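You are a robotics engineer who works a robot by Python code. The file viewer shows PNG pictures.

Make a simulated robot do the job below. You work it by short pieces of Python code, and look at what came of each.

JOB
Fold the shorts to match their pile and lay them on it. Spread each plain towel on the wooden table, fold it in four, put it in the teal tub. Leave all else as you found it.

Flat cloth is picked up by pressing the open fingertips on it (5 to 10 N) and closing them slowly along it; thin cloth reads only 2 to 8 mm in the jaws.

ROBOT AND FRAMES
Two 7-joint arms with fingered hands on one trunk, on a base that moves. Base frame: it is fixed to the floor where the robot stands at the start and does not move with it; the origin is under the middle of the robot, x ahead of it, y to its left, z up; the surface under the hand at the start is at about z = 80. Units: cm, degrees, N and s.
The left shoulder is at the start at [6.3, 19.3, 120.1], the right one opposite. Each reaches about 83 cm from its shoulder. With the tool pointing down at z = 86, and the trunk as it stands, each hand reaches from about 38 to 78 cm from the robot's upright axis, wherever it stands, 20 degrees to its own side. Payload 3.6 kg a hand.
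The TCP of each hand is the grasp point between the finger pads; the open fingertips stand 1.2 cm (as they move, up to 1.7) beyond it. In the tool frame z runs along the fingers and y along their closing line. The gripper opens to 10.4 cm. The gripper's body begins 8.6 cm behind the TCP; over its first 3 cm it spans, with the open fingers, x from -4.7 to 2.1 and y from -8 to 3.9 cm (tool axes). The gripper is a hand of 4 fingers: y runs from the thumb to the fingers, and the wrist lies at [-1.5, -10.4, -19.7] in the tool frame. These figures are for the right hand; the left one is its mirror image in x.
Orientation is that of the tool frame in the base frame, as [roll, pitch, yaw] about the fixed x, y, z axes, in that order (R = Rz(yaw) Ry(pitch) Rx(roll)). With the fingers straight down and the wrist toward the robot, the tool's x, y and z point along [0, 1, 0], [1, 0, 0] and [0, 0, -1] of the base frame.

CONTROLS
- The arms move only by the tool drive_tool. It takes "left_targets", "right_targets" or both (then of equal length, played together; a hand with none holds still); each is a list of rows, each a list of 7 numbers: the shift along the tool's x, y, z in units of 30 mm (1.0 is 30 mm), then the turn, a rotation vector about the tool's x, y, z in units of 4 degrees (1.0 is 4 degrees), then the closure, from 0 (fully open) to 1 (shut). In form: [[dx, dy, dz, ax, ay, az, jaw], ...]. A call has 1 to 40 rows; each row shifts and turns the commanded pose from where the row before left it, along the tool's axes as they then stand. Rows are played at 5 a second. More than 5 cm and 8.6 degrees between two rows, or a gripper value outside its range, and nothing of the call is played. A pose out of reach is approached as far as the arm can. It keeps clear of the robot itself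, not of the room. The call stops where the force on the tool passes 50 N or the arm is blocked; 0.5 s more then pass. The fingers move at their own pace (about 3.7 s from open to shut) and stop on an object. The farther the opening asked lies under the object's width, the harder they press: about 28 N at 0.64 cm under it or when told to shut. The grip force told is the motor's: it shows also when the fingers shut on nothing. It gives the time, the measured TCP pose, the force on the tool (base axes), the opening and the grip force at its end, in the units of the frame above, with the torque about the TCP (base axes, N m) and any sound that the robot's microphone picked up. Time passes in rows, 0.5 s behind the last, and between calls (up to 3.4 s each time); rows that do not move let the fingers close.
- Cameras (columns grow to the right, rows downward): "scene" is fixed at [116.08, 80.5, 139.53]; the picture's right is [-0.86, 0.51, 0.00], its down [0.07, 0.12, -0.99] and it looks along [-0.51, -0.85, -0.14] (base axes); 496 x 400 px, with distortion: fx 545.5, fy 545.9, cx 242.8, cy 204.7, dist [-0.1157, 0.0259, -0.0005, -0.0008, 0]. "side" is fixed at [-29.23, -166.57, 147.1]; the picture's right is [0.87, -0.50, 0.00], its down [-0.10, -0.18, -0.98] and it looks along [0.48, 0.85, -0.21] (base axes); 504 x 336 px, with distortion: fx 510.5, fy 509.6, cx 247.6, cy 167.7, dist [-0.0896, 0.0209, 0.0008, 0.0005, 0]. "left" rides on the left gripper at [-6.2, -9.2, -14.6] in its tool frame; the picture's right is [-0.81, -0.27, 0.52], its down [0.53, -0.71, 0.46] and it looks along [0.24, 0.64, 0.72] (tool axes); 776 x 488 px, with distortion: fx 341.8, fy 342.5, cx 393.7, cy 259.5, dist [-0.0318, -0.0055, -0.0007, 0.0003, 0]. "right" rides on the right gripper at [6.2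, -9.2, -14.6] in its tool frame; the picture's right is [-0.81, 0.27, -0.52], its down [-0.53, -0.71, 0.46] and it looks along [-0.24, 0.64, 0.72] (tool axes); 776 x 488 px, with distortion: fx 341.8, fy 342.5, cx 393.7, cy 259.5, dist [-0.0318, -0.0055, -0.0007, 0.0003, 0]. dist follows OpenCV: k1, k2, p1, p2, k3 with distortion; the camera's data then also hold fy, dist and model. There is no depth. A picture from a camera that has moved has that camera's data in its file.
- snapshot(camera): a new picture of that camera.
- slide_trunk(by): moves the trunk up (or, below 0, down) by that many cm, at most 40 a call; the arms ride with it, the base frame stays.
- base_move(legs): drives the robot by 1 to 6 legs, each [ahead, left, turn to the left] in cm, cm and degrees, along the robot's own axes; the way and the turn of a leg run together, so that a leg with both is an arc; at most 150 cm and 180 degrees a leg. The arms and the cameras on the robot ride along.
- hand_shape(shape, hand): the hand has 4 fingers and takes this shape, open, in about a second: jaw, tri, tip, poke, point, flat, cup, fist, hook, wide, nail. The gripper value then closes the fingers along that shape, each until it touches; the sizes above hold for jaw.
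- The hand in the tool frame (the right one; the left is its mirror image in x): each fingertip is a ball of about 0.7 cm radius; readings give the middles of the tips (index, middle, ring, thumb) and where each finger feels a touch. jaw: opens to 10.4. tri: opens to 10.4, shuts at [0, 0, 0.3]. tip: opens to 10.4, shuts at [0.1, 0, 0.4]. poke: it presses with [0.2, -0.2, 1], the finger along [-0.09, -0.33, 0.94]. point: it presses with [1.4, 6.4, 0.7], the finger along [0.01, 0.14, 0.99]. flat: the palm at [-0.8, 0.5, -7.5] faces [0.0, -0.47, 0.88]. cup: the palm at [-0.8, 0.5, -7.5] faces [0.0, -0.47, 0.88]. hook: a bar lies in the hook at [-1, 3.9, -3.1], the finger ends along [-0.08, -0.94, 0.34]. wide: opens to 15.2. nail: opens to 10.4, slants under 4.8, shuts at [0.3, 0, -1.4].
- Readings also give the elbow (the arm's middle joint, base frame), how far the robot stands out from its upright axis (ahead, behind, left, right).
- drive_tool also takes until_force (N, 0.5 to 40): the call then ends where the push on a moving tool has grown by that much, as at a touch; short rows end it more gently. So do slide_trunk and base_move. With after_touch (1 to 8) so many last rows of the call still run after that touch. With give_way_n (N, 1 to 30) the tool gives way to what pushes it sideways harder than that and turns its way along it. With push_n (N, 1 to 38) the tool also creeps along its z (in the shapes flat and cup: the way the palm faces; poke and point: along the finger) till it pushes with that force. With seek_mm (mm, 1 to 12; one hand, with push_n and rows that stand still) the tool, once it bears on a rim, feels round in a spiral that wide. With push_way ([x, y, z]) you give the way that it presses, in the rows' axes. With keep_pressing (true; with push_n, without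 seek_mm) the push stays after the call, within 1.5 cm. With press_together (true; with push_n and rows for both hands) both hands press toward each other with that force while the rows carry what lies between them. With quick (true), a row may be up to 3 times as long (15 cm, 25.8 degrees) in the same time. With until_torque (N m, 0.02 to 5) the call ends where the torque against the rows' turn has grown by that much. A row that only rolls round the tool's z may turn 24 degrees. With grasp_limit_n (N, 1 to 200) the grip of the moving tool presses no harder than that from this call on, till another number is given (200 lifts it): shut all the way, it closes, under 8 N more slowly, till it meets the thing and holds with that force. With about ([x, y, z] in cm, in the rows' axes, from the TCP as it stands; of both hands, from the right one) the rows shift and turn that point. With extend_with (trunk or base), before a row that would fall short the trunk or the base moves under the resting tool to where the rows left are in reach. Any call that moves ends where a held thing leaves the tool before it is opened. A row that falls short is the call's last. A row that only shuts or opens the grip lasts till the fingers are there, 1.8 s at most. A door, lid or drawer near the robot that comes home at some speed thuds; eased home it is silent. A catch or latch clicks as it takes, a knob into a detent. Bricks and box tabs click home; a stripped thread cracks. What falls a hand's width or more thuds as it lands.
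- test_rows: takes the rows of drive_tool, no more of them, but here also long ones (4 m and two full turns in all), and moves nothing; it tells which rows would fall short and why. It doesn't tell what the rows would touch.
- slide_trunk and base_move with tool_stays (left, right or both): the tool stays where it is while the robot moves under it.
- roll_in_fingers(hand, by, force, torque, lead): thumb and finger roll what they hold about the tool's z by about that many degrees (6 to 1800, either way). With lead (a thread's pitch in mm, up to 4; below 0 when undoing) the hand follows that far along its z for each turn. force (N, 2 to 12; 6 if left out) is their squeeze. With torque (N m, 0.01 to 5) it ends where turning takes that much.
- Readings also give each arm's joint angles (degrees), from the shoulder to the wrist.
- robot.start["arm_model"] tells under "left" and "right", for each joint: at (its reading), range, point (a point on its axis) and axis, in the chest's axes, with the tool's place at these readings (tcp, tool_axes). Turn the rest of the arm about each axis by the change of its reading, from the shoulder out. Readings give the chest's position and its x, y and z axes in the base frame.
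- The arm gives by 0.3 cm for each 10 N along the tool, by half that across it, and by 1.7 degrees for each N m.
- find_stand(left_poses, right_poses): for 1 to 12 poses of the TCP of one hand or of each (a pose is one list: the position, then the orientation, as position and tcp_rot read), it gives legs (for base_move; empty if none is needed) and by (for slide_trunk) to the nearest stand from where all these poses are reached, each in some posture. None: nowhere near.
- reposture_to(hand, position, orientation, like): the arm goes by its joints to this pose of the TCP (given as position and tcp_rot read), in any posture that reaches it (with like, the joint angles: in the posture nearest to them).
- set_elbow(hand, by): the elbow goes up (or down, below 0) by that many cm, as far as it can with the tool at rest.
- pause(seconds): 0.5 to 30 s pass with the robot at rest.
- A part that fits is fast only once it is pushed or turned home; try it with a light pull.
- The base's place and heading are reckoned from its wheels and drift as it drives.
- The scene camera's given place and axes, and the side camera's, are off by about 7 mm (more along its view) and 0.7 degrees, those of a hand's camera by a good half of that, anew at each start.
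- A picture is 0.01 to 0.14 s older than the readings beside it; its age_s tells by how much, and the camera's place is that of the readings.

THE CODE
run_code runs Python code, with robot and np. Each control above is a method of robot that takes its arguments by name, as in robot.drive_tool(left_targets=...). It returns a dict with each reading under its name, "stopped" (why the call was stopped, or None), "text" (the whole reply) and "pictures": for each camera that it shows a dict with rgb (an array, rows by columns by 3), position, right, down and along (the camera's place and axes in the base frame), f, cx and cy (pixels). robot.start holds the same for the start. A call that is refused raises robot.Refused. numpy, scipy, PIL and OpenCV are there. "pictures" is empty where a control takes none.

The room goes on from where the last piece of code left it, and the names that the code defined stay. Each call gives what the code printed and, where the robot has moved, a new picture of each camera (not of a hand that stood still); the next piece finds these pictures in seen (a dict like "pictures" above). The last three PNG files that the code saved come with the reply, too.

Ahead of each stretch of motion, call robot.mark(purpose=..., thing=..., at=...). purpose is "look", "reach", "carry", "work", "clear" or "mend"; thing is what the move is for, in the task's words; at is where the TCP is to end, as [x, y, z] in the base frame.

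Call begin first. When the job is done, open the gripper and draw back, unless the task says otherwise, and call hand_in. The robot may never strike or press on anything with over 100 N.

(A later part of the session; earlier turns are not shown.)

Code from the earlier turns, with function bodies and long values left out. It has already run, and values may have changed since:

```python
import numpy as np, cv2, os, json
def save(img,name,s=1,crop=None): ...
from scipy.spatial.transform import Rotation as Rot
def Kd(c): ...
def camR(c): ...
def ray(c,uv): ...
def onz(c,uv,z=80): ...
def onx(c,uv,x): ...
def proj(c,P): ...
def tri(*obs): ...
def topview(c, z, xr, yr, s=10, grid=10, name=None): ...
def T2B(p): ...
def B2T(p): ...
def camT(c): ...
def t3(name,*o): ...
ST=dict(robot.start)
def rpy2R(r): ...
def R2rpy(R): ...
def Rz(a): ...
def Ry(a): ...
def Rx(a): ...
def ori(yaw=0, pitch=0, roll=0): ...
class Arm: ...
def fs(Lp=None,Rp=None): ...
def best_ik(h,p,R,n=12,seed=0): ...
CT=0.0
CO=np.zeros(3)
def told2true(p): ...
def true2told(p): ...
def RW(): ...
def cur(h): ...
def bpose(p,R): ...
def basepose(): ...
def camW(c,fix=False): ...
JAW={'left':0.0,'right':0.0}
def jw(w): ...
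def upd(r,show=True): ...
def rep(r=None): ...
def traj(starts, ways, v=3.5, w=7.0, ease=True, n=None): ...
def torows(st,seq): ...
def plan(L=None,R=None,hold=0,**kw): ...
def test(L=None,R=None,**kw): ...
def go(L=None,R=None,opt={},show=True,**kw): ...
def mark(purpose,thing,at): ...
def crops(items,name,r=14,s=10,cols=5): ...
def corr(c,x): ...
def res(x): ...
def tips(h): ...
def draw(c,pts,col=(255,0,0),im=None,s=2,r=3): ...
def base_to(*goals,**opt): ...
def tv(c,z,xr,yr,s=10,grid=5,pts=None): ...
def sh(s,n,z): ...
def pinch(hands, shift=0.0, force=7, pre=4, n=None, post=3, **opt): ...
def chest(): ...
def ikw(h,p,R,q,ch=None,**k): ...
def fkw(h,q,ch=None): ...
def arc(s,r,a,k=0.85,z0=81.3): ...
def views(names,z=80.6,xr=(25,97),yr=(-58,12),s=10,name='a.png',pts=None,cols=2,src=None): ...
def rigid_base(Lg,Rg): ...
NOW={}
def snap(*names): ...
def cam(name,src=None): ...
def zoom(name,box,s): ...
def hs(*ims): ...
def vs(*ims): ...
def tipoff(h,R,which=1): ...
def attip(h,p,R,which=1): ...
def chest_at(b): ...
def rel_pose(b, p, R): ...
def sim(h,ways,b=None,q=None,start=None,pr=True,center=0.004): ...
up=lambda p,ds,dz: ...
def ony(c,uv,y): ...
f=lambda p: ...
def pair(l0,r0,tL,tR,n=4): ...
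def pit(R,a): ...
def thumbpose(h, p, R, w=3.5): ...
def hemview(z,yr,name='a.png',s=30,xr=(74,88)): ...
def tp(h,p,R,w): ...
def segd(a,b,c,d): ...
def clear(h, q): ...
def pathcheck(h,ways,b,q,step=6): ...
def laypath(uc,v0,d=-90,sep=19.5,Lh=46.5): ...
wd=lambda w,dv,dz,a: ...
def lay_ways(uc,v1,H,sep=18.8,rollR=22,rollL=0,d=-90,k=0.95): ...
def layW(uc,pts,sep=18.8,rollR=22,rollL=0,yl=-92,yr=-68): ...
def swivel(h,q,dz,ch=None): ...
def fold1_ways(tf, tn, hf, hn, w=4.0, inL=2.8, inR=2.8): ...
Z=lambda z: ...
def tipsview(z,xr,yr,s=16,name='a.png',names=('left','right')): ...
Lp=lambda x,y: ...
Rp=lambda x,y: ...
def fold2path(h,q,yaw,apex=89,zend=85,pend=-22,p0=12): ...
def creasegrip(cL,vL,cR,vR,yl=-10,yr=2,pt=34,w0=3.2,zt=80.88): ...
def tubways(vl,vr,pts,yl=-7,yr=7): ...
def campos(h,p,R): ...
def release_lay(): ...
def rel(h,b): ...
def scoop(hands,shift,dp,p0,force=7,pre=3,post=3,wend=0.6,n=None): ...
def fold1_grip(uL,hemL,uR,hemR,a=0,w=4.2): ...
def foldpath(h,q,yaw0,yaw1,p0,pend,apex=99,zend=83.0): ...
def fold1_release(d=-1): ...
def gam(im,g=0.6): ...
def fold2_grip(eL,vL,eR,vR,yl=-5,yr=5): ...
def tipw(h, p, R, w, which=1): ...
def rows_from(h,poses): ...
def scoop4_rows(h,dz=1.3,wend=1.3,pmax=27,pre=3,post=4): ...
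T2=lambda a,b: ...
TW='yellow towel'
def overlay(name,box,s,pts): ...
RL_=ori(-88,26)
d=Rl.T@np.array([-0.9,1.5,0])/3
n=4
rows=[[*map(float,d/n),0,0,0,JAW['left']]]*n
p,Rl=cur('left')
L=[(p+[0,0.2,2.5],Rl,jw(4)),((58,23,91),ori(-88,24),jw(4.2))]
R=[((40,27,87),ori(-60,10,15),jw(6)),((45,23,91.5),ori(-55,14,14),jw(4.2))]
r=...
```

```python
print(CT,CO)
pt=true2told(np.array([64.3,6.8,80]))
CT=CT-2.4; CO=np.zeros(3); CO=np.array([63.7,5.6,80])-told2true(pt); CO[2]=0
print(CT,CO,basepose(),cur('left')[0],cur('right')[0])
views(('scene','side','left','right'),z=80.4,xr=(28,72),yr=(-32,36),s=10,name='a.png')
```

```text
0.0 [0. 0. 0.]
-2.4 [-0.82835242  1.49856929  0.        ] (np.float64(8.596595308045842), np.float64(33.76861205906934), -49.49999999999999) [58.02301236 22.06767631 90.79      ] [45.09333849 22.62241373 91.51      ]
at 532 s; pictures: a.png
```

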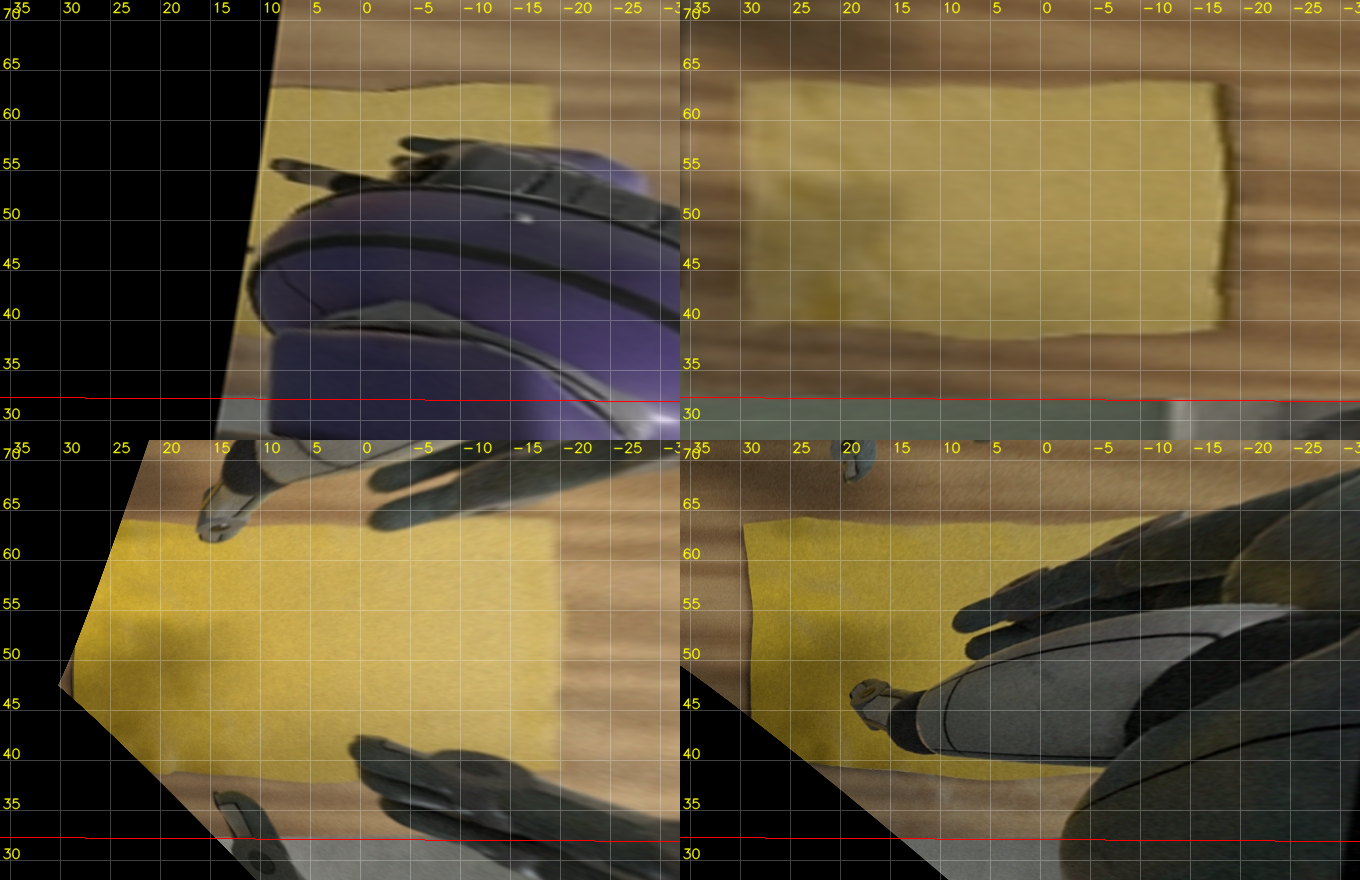

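```python
mark('reach',TW,(60,27,81.5))
r=base_to((6.9,-0.8,0))
L=[((55,28.5,90),ori(-65,14),jw(4.2)),((60,27.5,87.5),ori(-90,4),jw(4.2))]
R=[((41.5,23.2,91),ori(35,10,10),jw(4.2)),((42.6,27.5,87.5),ori(90,-2),jw(4.2))]
r=test(L,R)
def fp(a,q,y0,y1,p0,pend,apex=99.5,zend=84):
    a=np.array(a,float); q=np.array([q[0],q[1],zend]); out=[]
    for t,z,f in ((0.1,a[2]+4.5,0.1),(0.47,apex-1.0,0.4),(0.6,apex,0.55),(0.9,zend+4.5,0.95),(1,zend,1)):
        m=a+(q-a)*t; out.append((np.array([m[0],m[1],z]),ori(y0+(y1-y0)*t,p0+(pend-p0)*f)))
    return out
sim('left',L+[((60,25.5,81.3),ori(-90,9))]+fp((60,25.5,81.3),(60,-12),-90,-90,9,-20))
sim('right',R+[((42.6,25.5,81.3),ori(90,-5))]+fp((42.6,25.5,81.3),(42.6,-12),90,90,-5,20))
```

```text
left [47.8 30.5 90.8] z [ 0.31 -0.27 -0.91] y [ 0.69 -0.59  0.41] F [ 0.2  0.4 -0.2] w 4.23 g 0.1 q [-29, 75, 30, 118, 124, -22, -62]
right [39.1 21.  91.5] z [ 0.27  0.21 -0.94] y [ 0.96 -0.13  0.25] F [0.  0.  0.4] w 4.27 g 0.0 q [50, -14, -82, 110, -31, -111, 80]
t 535.8 base [7.3 0.5 0.3] chest [10.89, -5.34, 120.9] [0.8456, -0.3202, -0.4272] out [47.0, 26.0, 57.0, 26.0]
16 rows: every row is in reach
left fingertips at the last pose, as now bent (base frame): [[64.5, 0.2, 87.3], [66.1, -0.4, 87.3], [67.7, -1.0, 87.7], [67.1, 5.3, 87.0]]
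right fingertips at the last pose, as now bent (base frame): [[50.3, 11.6, 87.0], [51.9, 11.0, 87.0], [53.5, 10.5, 87.4], [48.8, 6.1, 87.3]]
  left [55. 28. 90.] q [-47, 111, 40, 93, 163, -37, -95] err 0.0 elbow [ 26.  48. 122.]
  left [60. 28. 88.] q [-59, 133, 49, 64, 160, -61, -105] err 0.0 elbow [ 36.  41. 120.]
  left [60. 26. 81.] q [-65, 135, 48, 65, 163, -53, -110] err 2.9 elbow [ 37.  40. 118.]
  left [60. 22. 86.] q [-62, 137, 51, 68, 161, -54, -103] err 0.7 elbow [ 37.  39. 119.]
  left [60.  8. 98.] q [-49, 146, 63, 84, 136, -52, -60] err 0.0 elbow [ 40.  35. 126.]
  left [ 60.   3. 100.] q [-65, 146, 93, 88, 106, -64, -39] err 3.6 elbow [ 41.  35. 120.]
  left [60. -8. 88.] q [-65, 146, 86, 99, 84, -46, -23] err 22.8 elbow [ 41.  35. 120.]
  left [ 60. -12.  84.] q [-65, 146, 66, 105, 82, -24, -17] err 22.0 elbow [ 40.  35. 119.]
  right [42. 23. 91.] q [61, -3, -72, 112, 7, -84, 51] err 0.0 elbow [ 32. -15.  95.]
  right [43. 28. 88.] q [81, -11, -77, 80, 57, -66, -7] err 0.0 elbow [ 38. -10. 104.]
  right [43. 26. 81.] q [77, -9, -81, 77, 55, -63, -10] err 0.0 elbow [ 37. -11. 102.]
  right [43. 22. 86.] q [79, 0, -77, 91, 57, -67, -7] err 0.0 elbow [ 39. -16. 102.]
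  right [43.  8. 98.] q [84, 26, -62, 122, 75, -73, -6] err 0.0 elbow [ 39. -30. 106.]
  right [ 43.   3. 100.] q [80, 37, -56, 126, 83, -69, -12] err 0.0 elbow [ 36. -36. 106.]
  right [43. -8. 88.] q [54, 59, -49, 119, 103, -51, -57] err 0.0 elbow [ 23. -45. 105.]
  right [ 43. -12.  84.] q [47, 61, -47, 111, 111, -51, -74] err 0.0 elbow [ 21. -45. 105.]
at 536 s; pictures: scene, right, left, side
```

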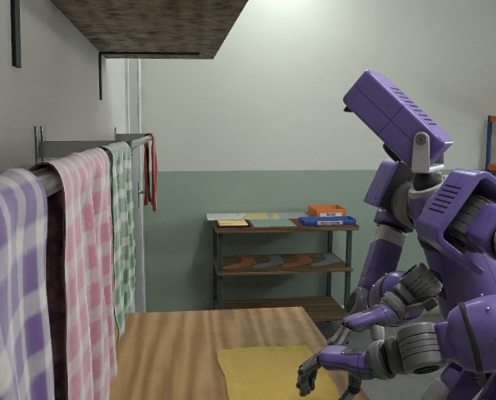

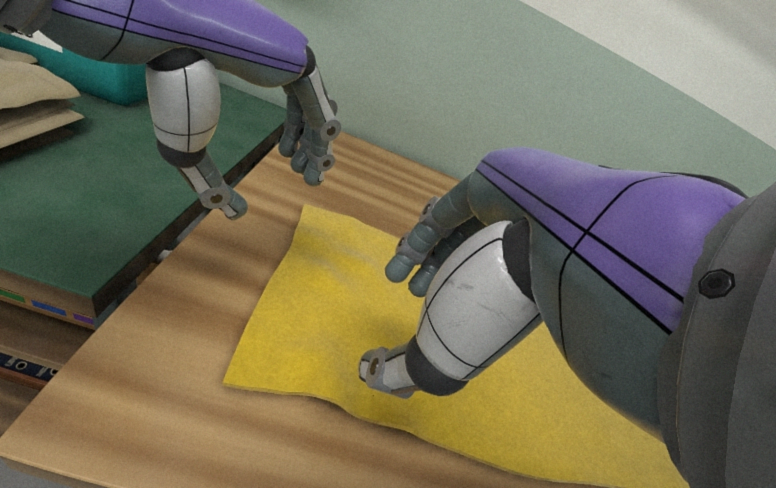

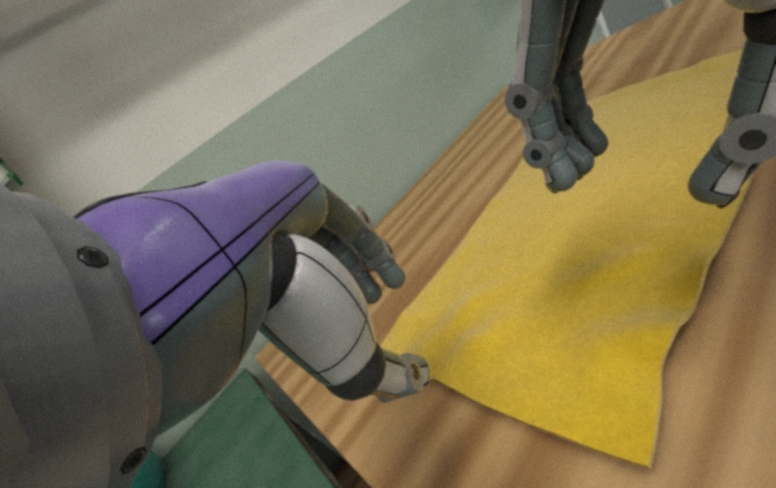

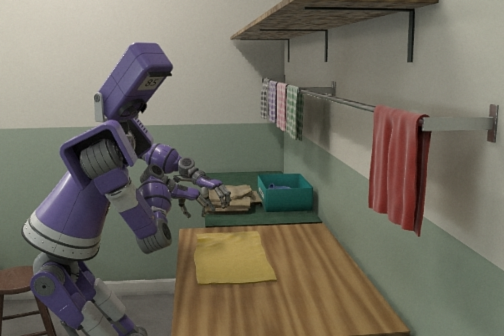

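```python
FL=[((60,25.5,81.5),ori(-90,9))]+fp((60,25.5,81.5),(60,-12),-90,-90,9,-20)
FR=[((42.6,25.5,81.5),ori(90,-5))]+fp((42.6,25.5,81.5),(42.6,-12),90,90,-5,20)
mk=lambda h,W: rows_from(h,[(np.array(w[0],float),w[1],JAW[h]) for w in W])
print(robot.test_rows(left_targets=mk('left',L+FL),right_targets=mk('right',R+FR))['text'])
print(ST['left_elbow'], told2true(ST['left_elbow']))
print([ (j['range']) for j in robot.start['arm_model']['left']['joints']] if 'joints' in robot.start['arm_model']['left'] else robot.start['arm_model']['left'])
q0=[60,60,-60,100,110,-20,-50]
sim('left',[(cur('left')[0],cur('left')[1])]+L+FL,q=q0)
```

```text
every row is in reach
left fingertips at the last pose, as now bent (base frame): [[50.6, -36.4, 82.6], [52.2, -37.0, 82.6], [53.8, -37.7, 83.0], [53.1, -31.6, 84.7]]
right fingertips at the last pose, as now bent (base frame): [[36.2, -25.3, 84.6], [37.8, -25.9, 84.6], [39.4, -26.5, 85.0], [34.9, -30.5, 82.7]]
[26.5, 41.9, 114.2] [  9.06554628  50.07809963 114.2       ]
{'at': [168.67, 6.92, -73.63, 56.41, -85.83, 114.1, -127.12], 'range': [[-66.0, 170.0], [-23.0, 147.0], [-147.0, 147.0], [2.0, 144.0], [-164.0, 164.0], [-115.0, 115.0], [-172.0, 172.0]], 'point': [[2.0, 12.46, 0.0], [2.0, 19.26, 0.0], [3.82, 20.39, 9.11], [7.34, 20.24, 30.86], [7.27, 15.38, 39.21], [5.25, 1.14, 52.51], [10.11, 1.15, 49.95]], 'axis': [[0.0, -1.0, 0.0], [-0.9805, 0.0, 0.1964], [-0.195, -0.1205, -0.9734], [0.9474, -0.2798, -0.1552], [0.1034, 0.7267, -0.6791], [0.3709, 0.6054, 0.7042], [-0.8847, -0.0004, 0.4662]], 'slides': [False, False, False, False, False, False, False], 'tcp': [23.1, -0.36, 39.12], 'tool_axes': [[-0.0014, 1.0, -0.002], [0.9047, 0.0022, 0.426], [0.426, -0.0012, -0.9047]]}
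  left [48. 31. 91.] q [100, 97, -108, 118, 163, -14, -96] err 0.2 elbow [ 12.  51. 119.]
  left [55. 28. 90.] q [99, 74, -94, 93, 138, -43, -77] err 0.0 elbow [ 24.  49. 117.]
  left [60. 28. 88.] q [101, 52, -93, 64, 131, -70, -92] err 0.0 elbow [ 34.  42. 115.]
  left [60. 26. 82.] q [92, 46, -89, 54, 136, -68, -101] err 0.0 elbow [ 35.  40. 111.]
  left [60. 22. 86.] q [98, 49, -91, 68, 130, -64, -87] err 0.0 elbow [ 35.  41. 113.]
  left [60.  8. 98.] q [116, 37, -94, 84, 117, -63, -51] err 0.0 elbow [ 40.  36. 120.]
  left [ 60.   3. 100.] q [119, 29, -95, 82, 114, -64, -43] err 0.0 elbow [ 42.  32. 122.]
  left [60. -8. 88.] q [111, 1, -103, 59, 104, -61, -36] err 0.0 elbow [ 44.  18. 117.]
  left [ 60. -12.  84.] q [105, -10, -103, 43, 102, -61, -41] err 0.0 elbow [ 43.  12. 114.]
at 536 s; pictures: scene, side
```

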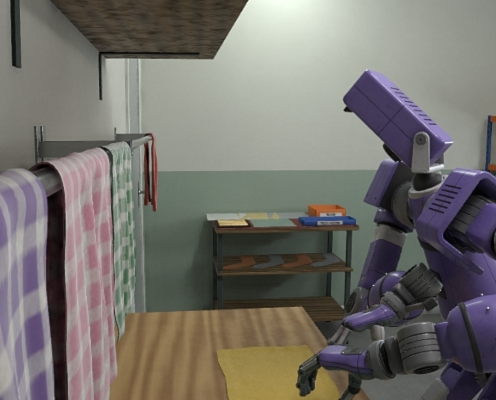

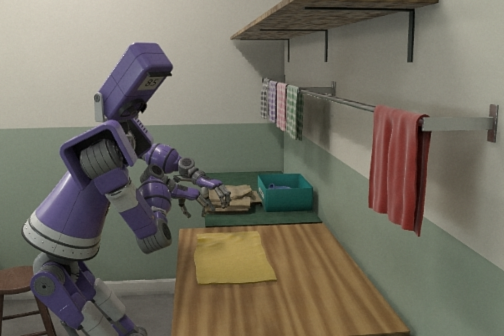

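```python
snap(); views(('left','right'),z=80.4,xr=(32,70),yr=(-5,36),s=16,name='b.png')
r=go(L,R)
snap(); views(('left','right','scene','side'),z=80.4,xr=(32,70),yr=(-24,36),s=11,name='a.png',pts=np.vstack([tips('left'),tips('right')]))
print(robot.test_rows(left_targets=mk('left',FL),right_targets=mk('right',FR))['text'])
```

```text
16 rows
left [60.  27.4 87.5] z [-0.   -0.07 -1.  ] y [ 0.   -1.    0.07] F [0.2 0.2 0. ] w 4.23 g 0.0 q [-60, 133, 51, 64, 158, -62, -104]
right [42.7 27.4 87.5] z [-0.   -0.03 -1.  ] y [-0.    1.   -0.03] F [-0.2 -0.2 -0.1] w 4.27 g 0.1 q [93, -9, -89, 80, 68, -56, -1]
t 539.4 base [7.3 0.5 0.3] chest [10.92, -5.46, 120.84] [0.8452, -0.3196, -0.4284] out [59.0, 26.0, 50.0, 26.0]
left hand would fall short: row 1, 4, 5, 6 (row 1: joint 1, 5 at its end (1 is at the shoulder); short by 2.5 cm and 2.0 degrees; the last pose is in reach with the trunk moved by -5.0 cm; with extend_with the robot looks for a place from which the rows are in reach)
left fingertips at the last pose, as now bent (base frame): [[50.7, -36.3, 82.6], [52.3, -36.9, 82.6], [53.8, -37.6, 83.0], [53.1, -31.5, 84.7]]
right fingertips at the last pose, as now bent (base frame): [[36.1, -25.2, 84.6], [37.7, -25.8, 84.6], [39.2, -26.4, 85.1], [34.7, -30.4, 82.8]]
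at 539 s; pictures: scene, right, left, side, b.png, a.png
```

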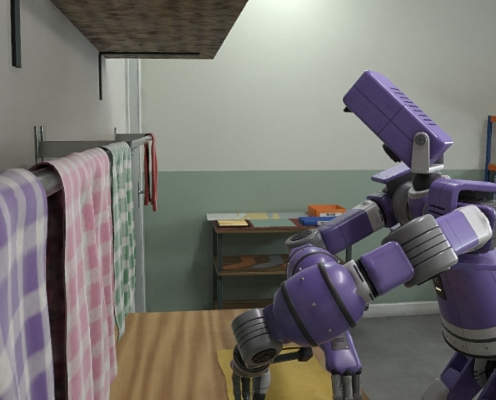

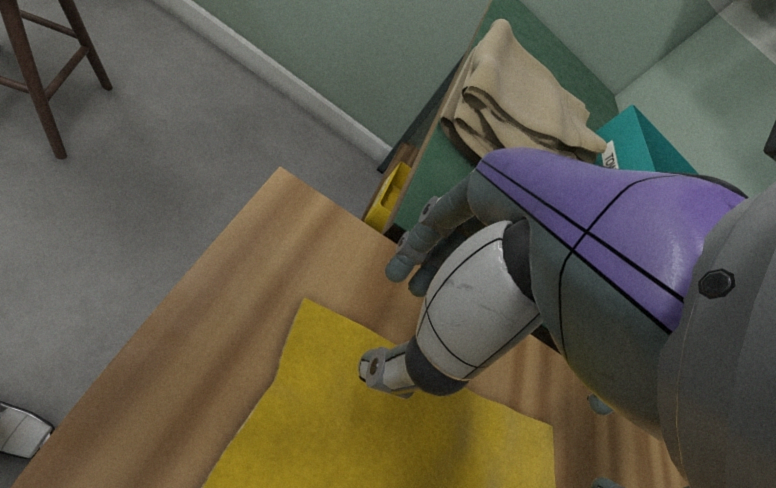

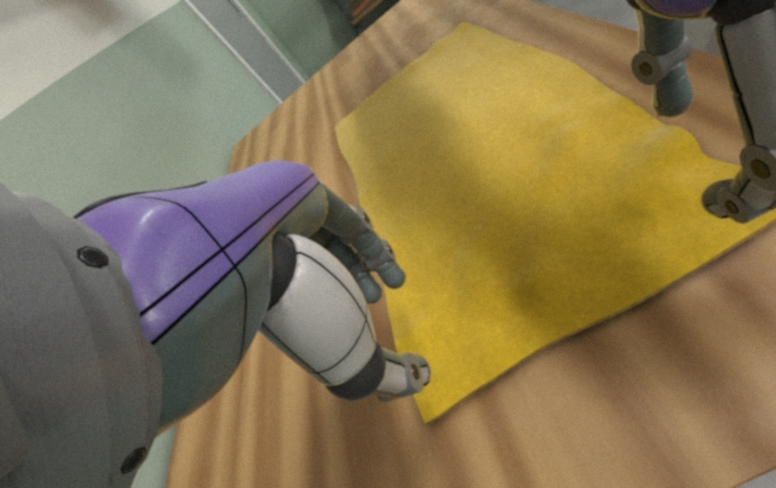

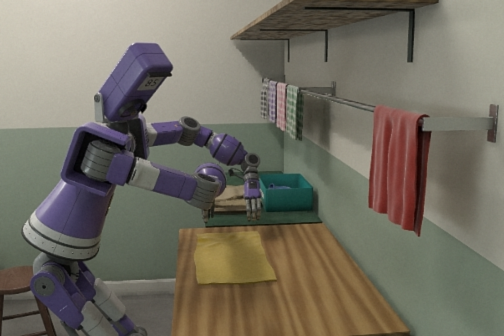

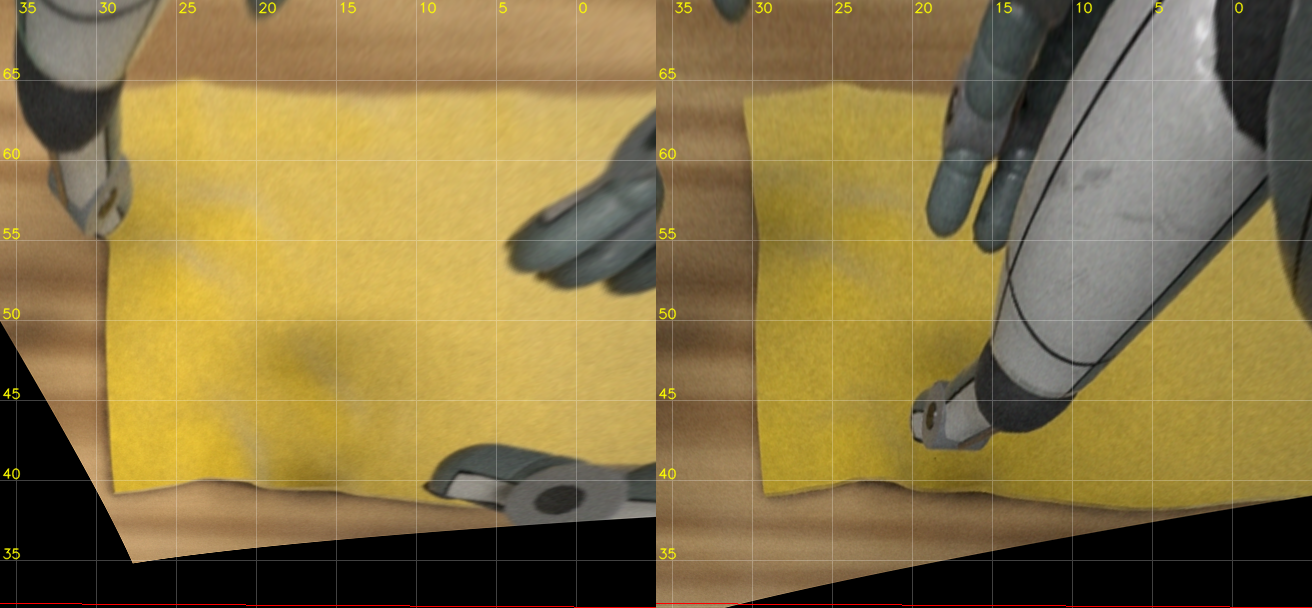

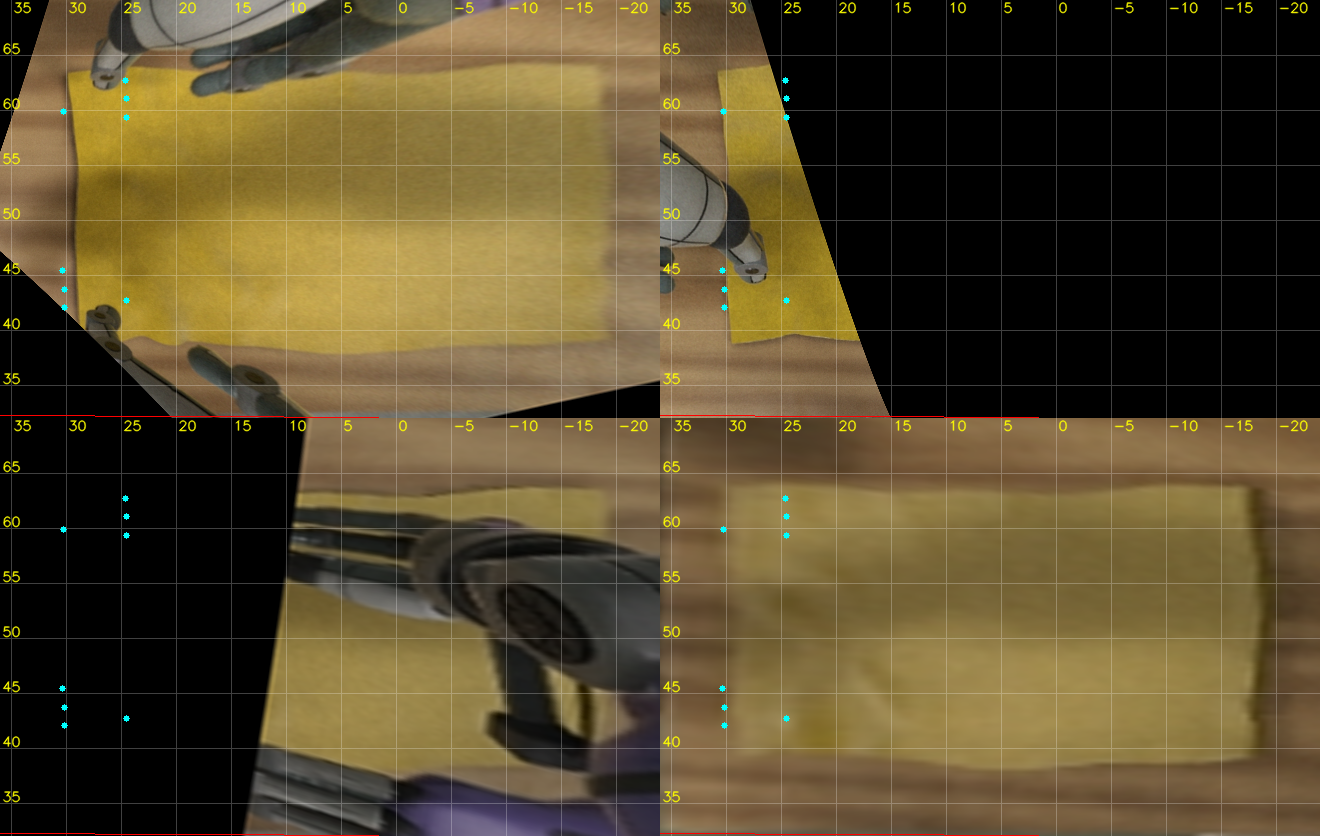

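```python
ch=chest(); qa=np.array(ST['left_joint angles'],float)
for qt in ([101,52,-93,64,131,-70,-92],):
    p,Rl=cur('left')
    qb,e,an=ikw('left',np.array([60,27.3,88.5]),ori(-90,4),np.array(qt,float),ch,it=40,margin=1,center=0)
    print(qb.round(),e)
    for t in np.linspace(0,1,11):
        pp,RR,pts=fkw('left',qa+(qb-qa)*t,ch); print(round(t,1),pp.round(1),RR[:,2].round(2),'elbow',pts[3].round())
```

```text
[102.  53. -93.  65. 131. -70. -90.] 2.6407442894293542e-14
0.0 [60.  27.4 87.5] [-0.   -0.07 -1.  ] elbow [ 36.  41. 120.]
0.1 [59.6 39.6 92.9] [ 0.06  0.09 -0.99] elbow [ 32.  44. 125.]
0.2 [55.9 49.6 96.7] [ 0.07  0.18 -0.98] elbow [ 27.  47. 127.]
0.3 [50.8 56.1 97.4] [ 0.06  0.19 -0.98] elbow [ 22.  49. 127.]
0.4 [46.3 58.7 95. ] [ 0.04  0.12 -0.99] elbow [ 18.  50. 124.]
0.5 [44.2 57.3 90.7] [ 0.03  0.02 -1.  ] elbow [ 16.  51. 120.]
0.6 [44.9 52.7 86.3] [ 0.02 -0.1  -0.99] elbow [ 16.  50. 116.]
0.7 [47.9 46.1 83.6] [ 0.01 -0.2  -0.98] elbow [ 19.  49. 113.]
0.8 [52.  38.7 83.1] [-0.02 -0.23 -0.97] elbow [ 24.  48. 111.]
0.9 [56.2 32.1 84.9] [-0.03 -0.19 -0.98] elbow [ 29.  45. 112.]
1.0 [60.  27.3 88.5] [-0.   -0.07 -1.  ] elbow [ 34.  43. 115.]
at 539 s; pictures: none, as the robot has not moved
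```

```python
mark('mend',TW,(60,27.3,93))
r=go([((59,25.5,93),ori(-90,4))],None,v=2.0)
Rb=RW().T@ori(-90,4); rpy=Rot.from_matrix(Rb).as_euler('xyz',degrees=True); print(np.abs(rpy2R(rpy)-Rb).max())
qb,e,an=ikw('left',np.array([60,26.5,93]),ori(-90,4),np.array([101,52,-93,64,131,-70,-92.]),chest(),it=40,margin=1,center=0); print(qb.round(),e)
try:
    r=robot.reposture_to(hand='left',position=[float(x) for x in true2told([60,26.5,93])],orientation=[float(x) for x in rpy],like=[float(x) for x in qb]); upd(r)
except robot.Refused as ex: print('refused',ex)
print(robot.test_rows(left_targets=mk('left',FL),right_targets=mk('right',FR))['text'])
snap(); views(('left','right','scene','side'),z=80.4,xr=(32,70),yr=(-24,36),s=11,name='a.png',pts=np.vstack([tips('left'),tips('right')]))
```

```text
5 rows
left [59.1 25.5 93. ] z [-0.   -0.07 -1.  ] y [ 0.   -1.    0.07] F [ 0.2  0.3 -0.1] w 4.23 g 0.1 q [-50, 130, 50, 74, 154, -60, -95]
right [42.7 27.4 87.5] z [-0.   -0.03 -1.  ] y [-0.    1.   -0.03] F [-0.2 -0.4 -0.2] w 4.27 g 0.1 q [93, -9, -89, 80, 68, -56, -1]
t 540.9 base [7.3 0.5 0.3] chest [10.92, -5.45, 120.84] [0.8452, -0.3196, -0.4284] out [58.0, 26.0, 50.0, 26.0]
2.220446049250313e-16
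[107.  54. -93.  70. 130. -72. -85.] 1.3293037379376718e-14
left [60.  26.5 93. ] z [ 0.   -0.07 -1.  ] y [ 0.   -1.    0.07] F [ 0.2  0.5 -0.2] w 4.23 g 0.1 q [104, 54, -88, 70, 128, -73, -84]
right [42.6 27.4 87.6] z [-0.   -0.03 -1.  ] y [-0.    1.   -0.03] F [-0.1 -0.1  0.2] w 4.27 g 0.1 q [93, -9, -89, 80, 68, -55, -1]
t 546.1 base [7.3 0.5 0.3] chest [10.9, -5.44, 120.92] [0.8457, -0.3198, -0.4272] out [59.0, 26.0, 51.0, 26.0]
every row is in reach
left fingertips at the last pose, as now bent (base frame): [[50.6, -36.3, 82.6], [52.2, -36.9, 82.6], [53.7, -37.6, 83.0], [53.0, -31.5, 84.7]]
right fingertips at the last pose, as now bent (base frame): [[36.2, -25.2, 84.6], [37.8, -25.8, 84.6], [39.3, -26.5, 85.0], [34.8, -30.5, 82.7]]
at 546 s; pictures: scene, left, side, a.png
```

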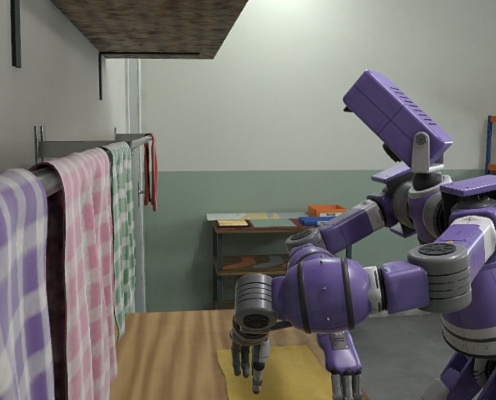

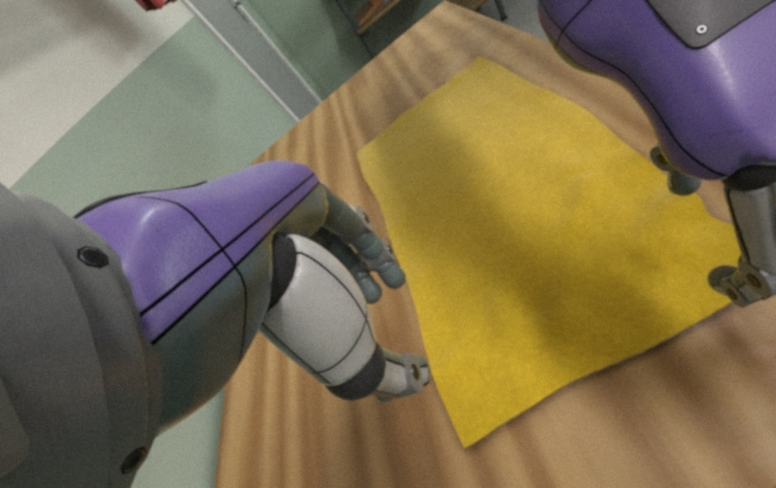

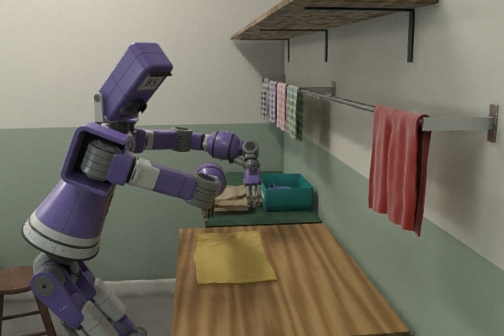

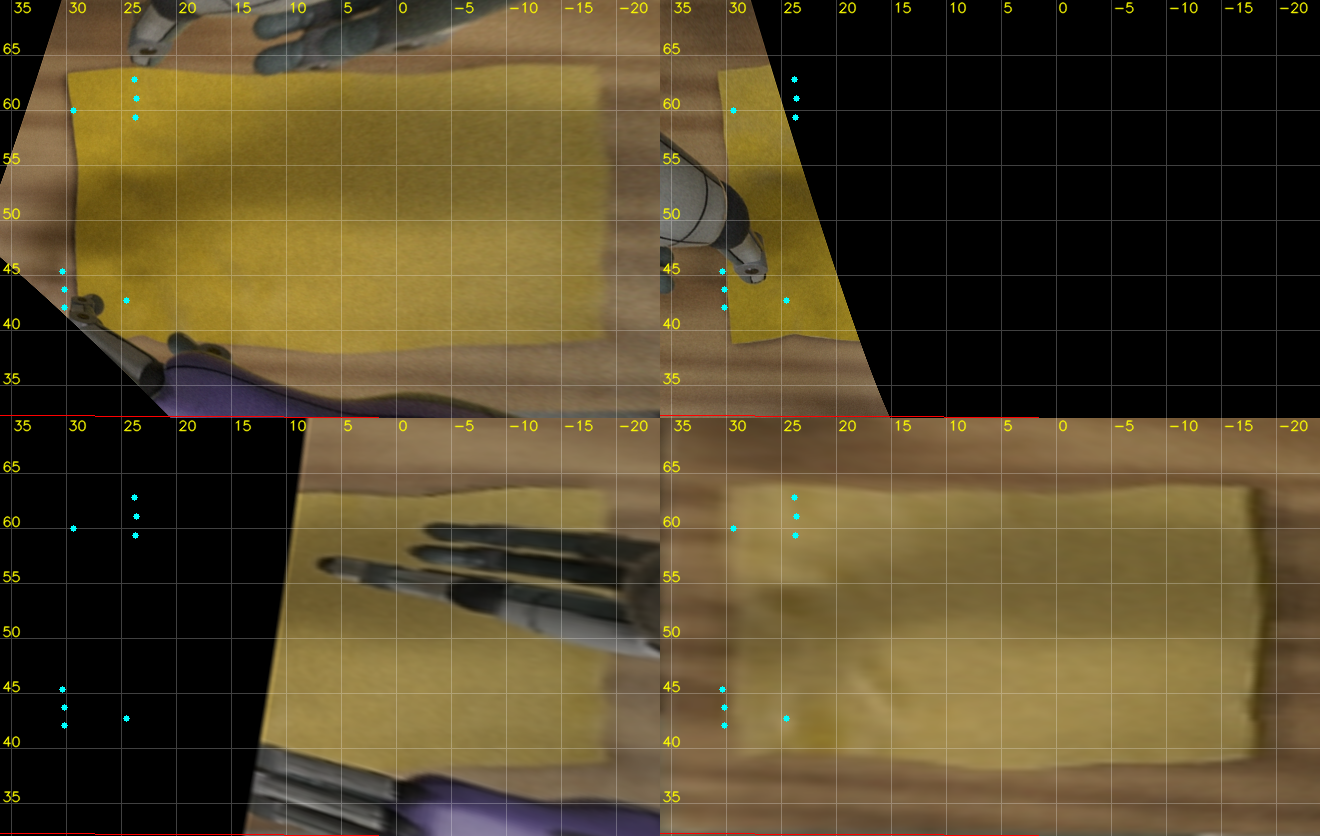

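```python
mark('reach',TW,(60,26,81.3))
r=fold1_grip(60,29.8,42.6,29.8)
snap(); print(tips('left').round(1),tips('right').round(1))
save(np.vstack([gam(NOW['left']['rgb'],0.8),gam(NOW['right']['rgb'],0.8)]),'b.png',s=1.3)
views(('left','side'),z=80.4,xr=(32,70),yr=(-24,36),s=11,name='a.png',pts=np.vstack([tips('left'),tips('right')]))
```

```text
[[59.4 25.  81.3]
 [61.1 24.9 81.2]
 [62.8 25.1 81.7]
 [60.  30.6 81. ]] [[42.1 30.5 81. ]
 [43.7 30.5 81.1]
 [45.4 30.6 81.4]
 [42.7 24.8 81.3]]
STOPPED stopped in row 16 (right hand): the held thing left the tool; the commanded pose is now the measured one
left [60.  26.  81.3] z [ 0.   -0.16 -0.99] y [-0.   -0.99  0.16] F [-0.8  1.1  4. ] w 0.75 g 27.8 q [89, 46, -84, 52, 133, -70, -101]
right [42.6 26.1 81.3] z [ 0.   -0.08 -1.  ] y [-0.    1.   -0.08] F [1.1 0.7 6.5] w 0.0 g 0.0 q [87, -9, -93, 75, 65, -53, -4]
t 551.9 base [7.3 0.5 0.3] chest [10.86, -5.46, 120.87] [0.8455, -0.3197, -0.4276] out [59.0, 26.0, 50.0, 26.0]
[[59.9 24.8 81.2]
 [61.1 25.1 81.1]
 [62.8 25.2 81.3]
 [60.  26.2 81.2]] [[41.9 26.4 80.8]
 [43.8 26.6 80.7]
 [45.4 26.  81.3]
 [42.7 27.  81.4]]
at 552 s; pictures: scene, right, left, side, b.png, a.png
```

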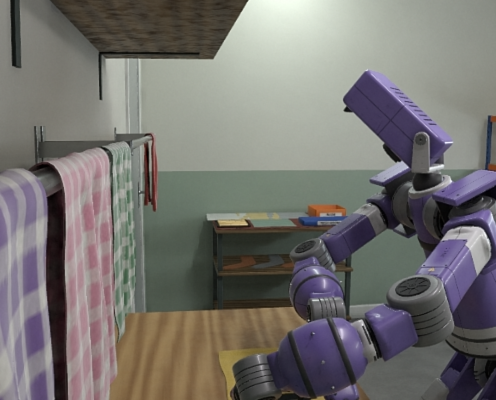

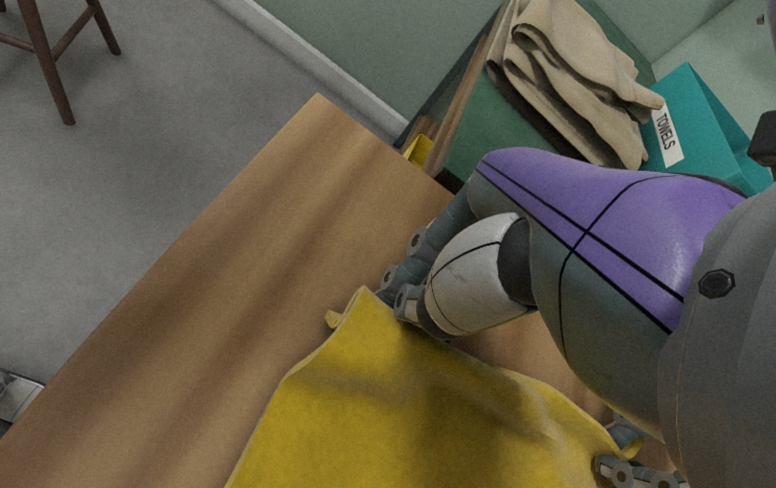

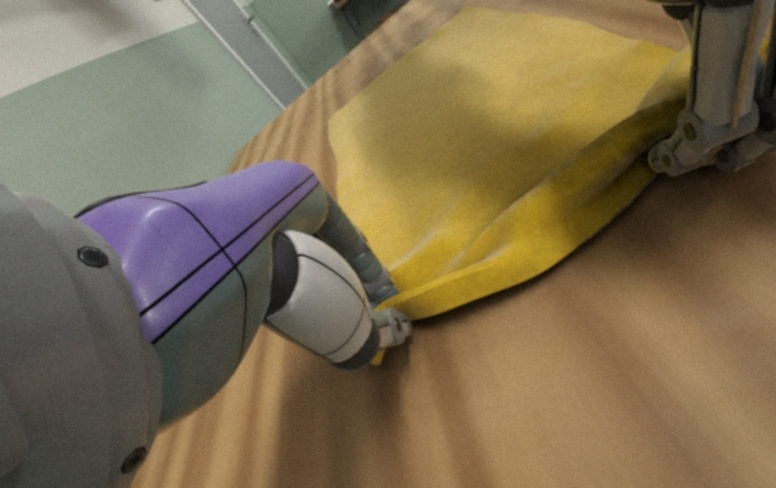

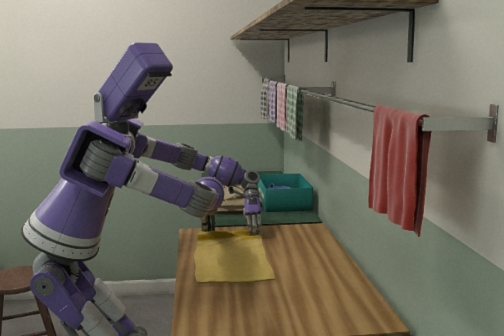

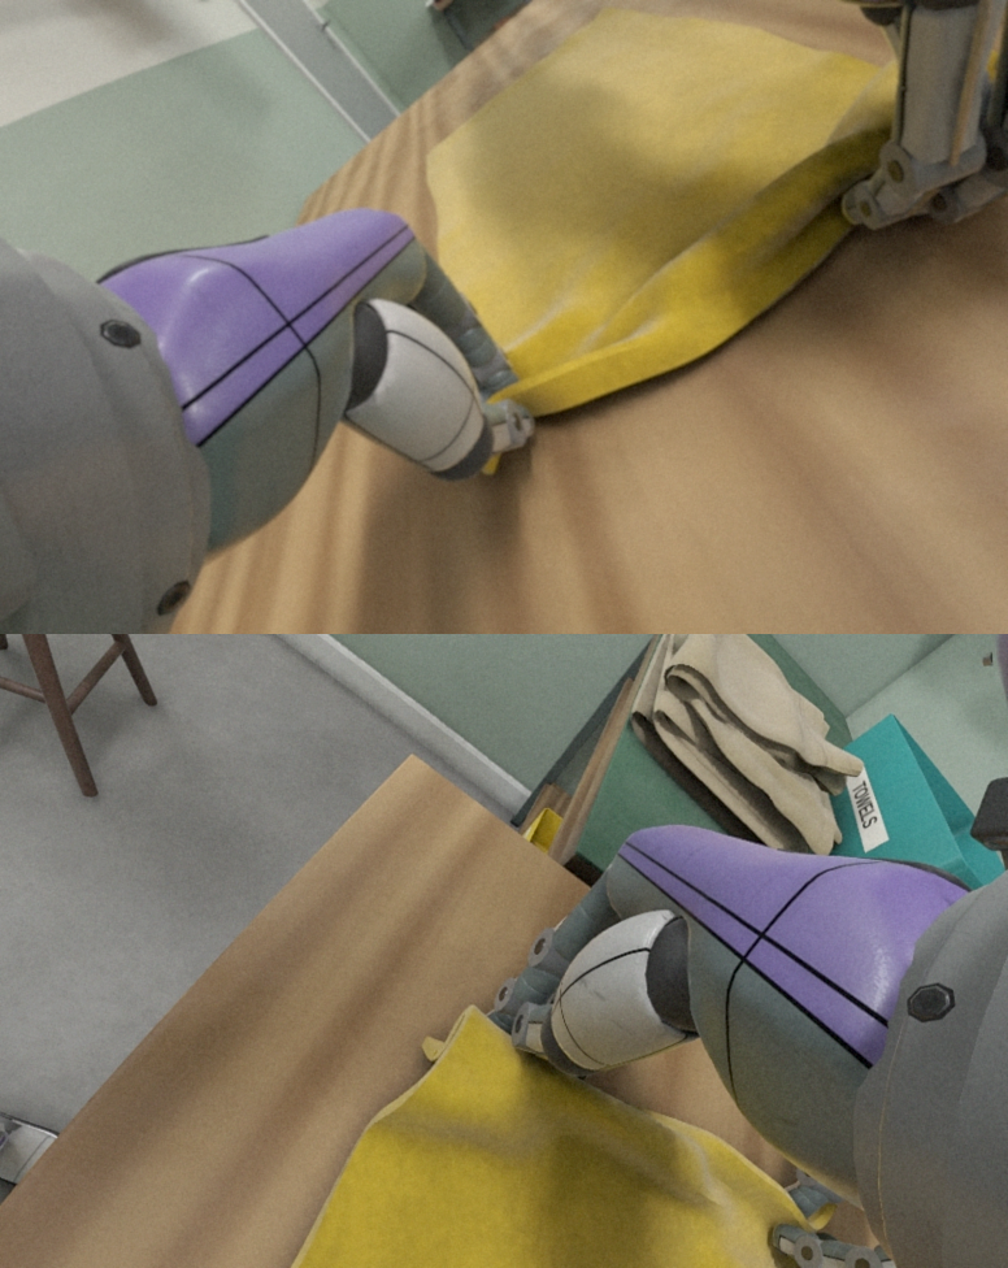

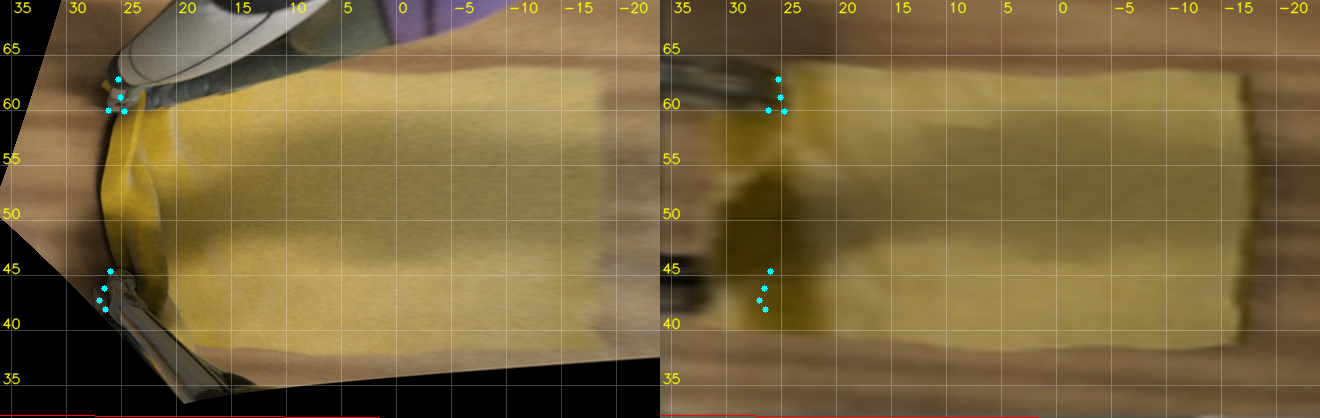

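```python
snap()
save(np.vstack([gam(zoom('right',(230,200,630,450),3),0.8),gam(zoom('left',(376,10,776,330),3),0.8)]),'b.png')
save(gam(zoom('side',(185,205,285,265),12),0.8),'c.png')
views(('left','right'),z=81.5,xr=(34,68),yr=(10,34),s=26,name='a.png',pts=np.vstack([tips('left'),tips('right')]))
```

```text
at 552 s; pictures: b.png, c.png, a.png
```

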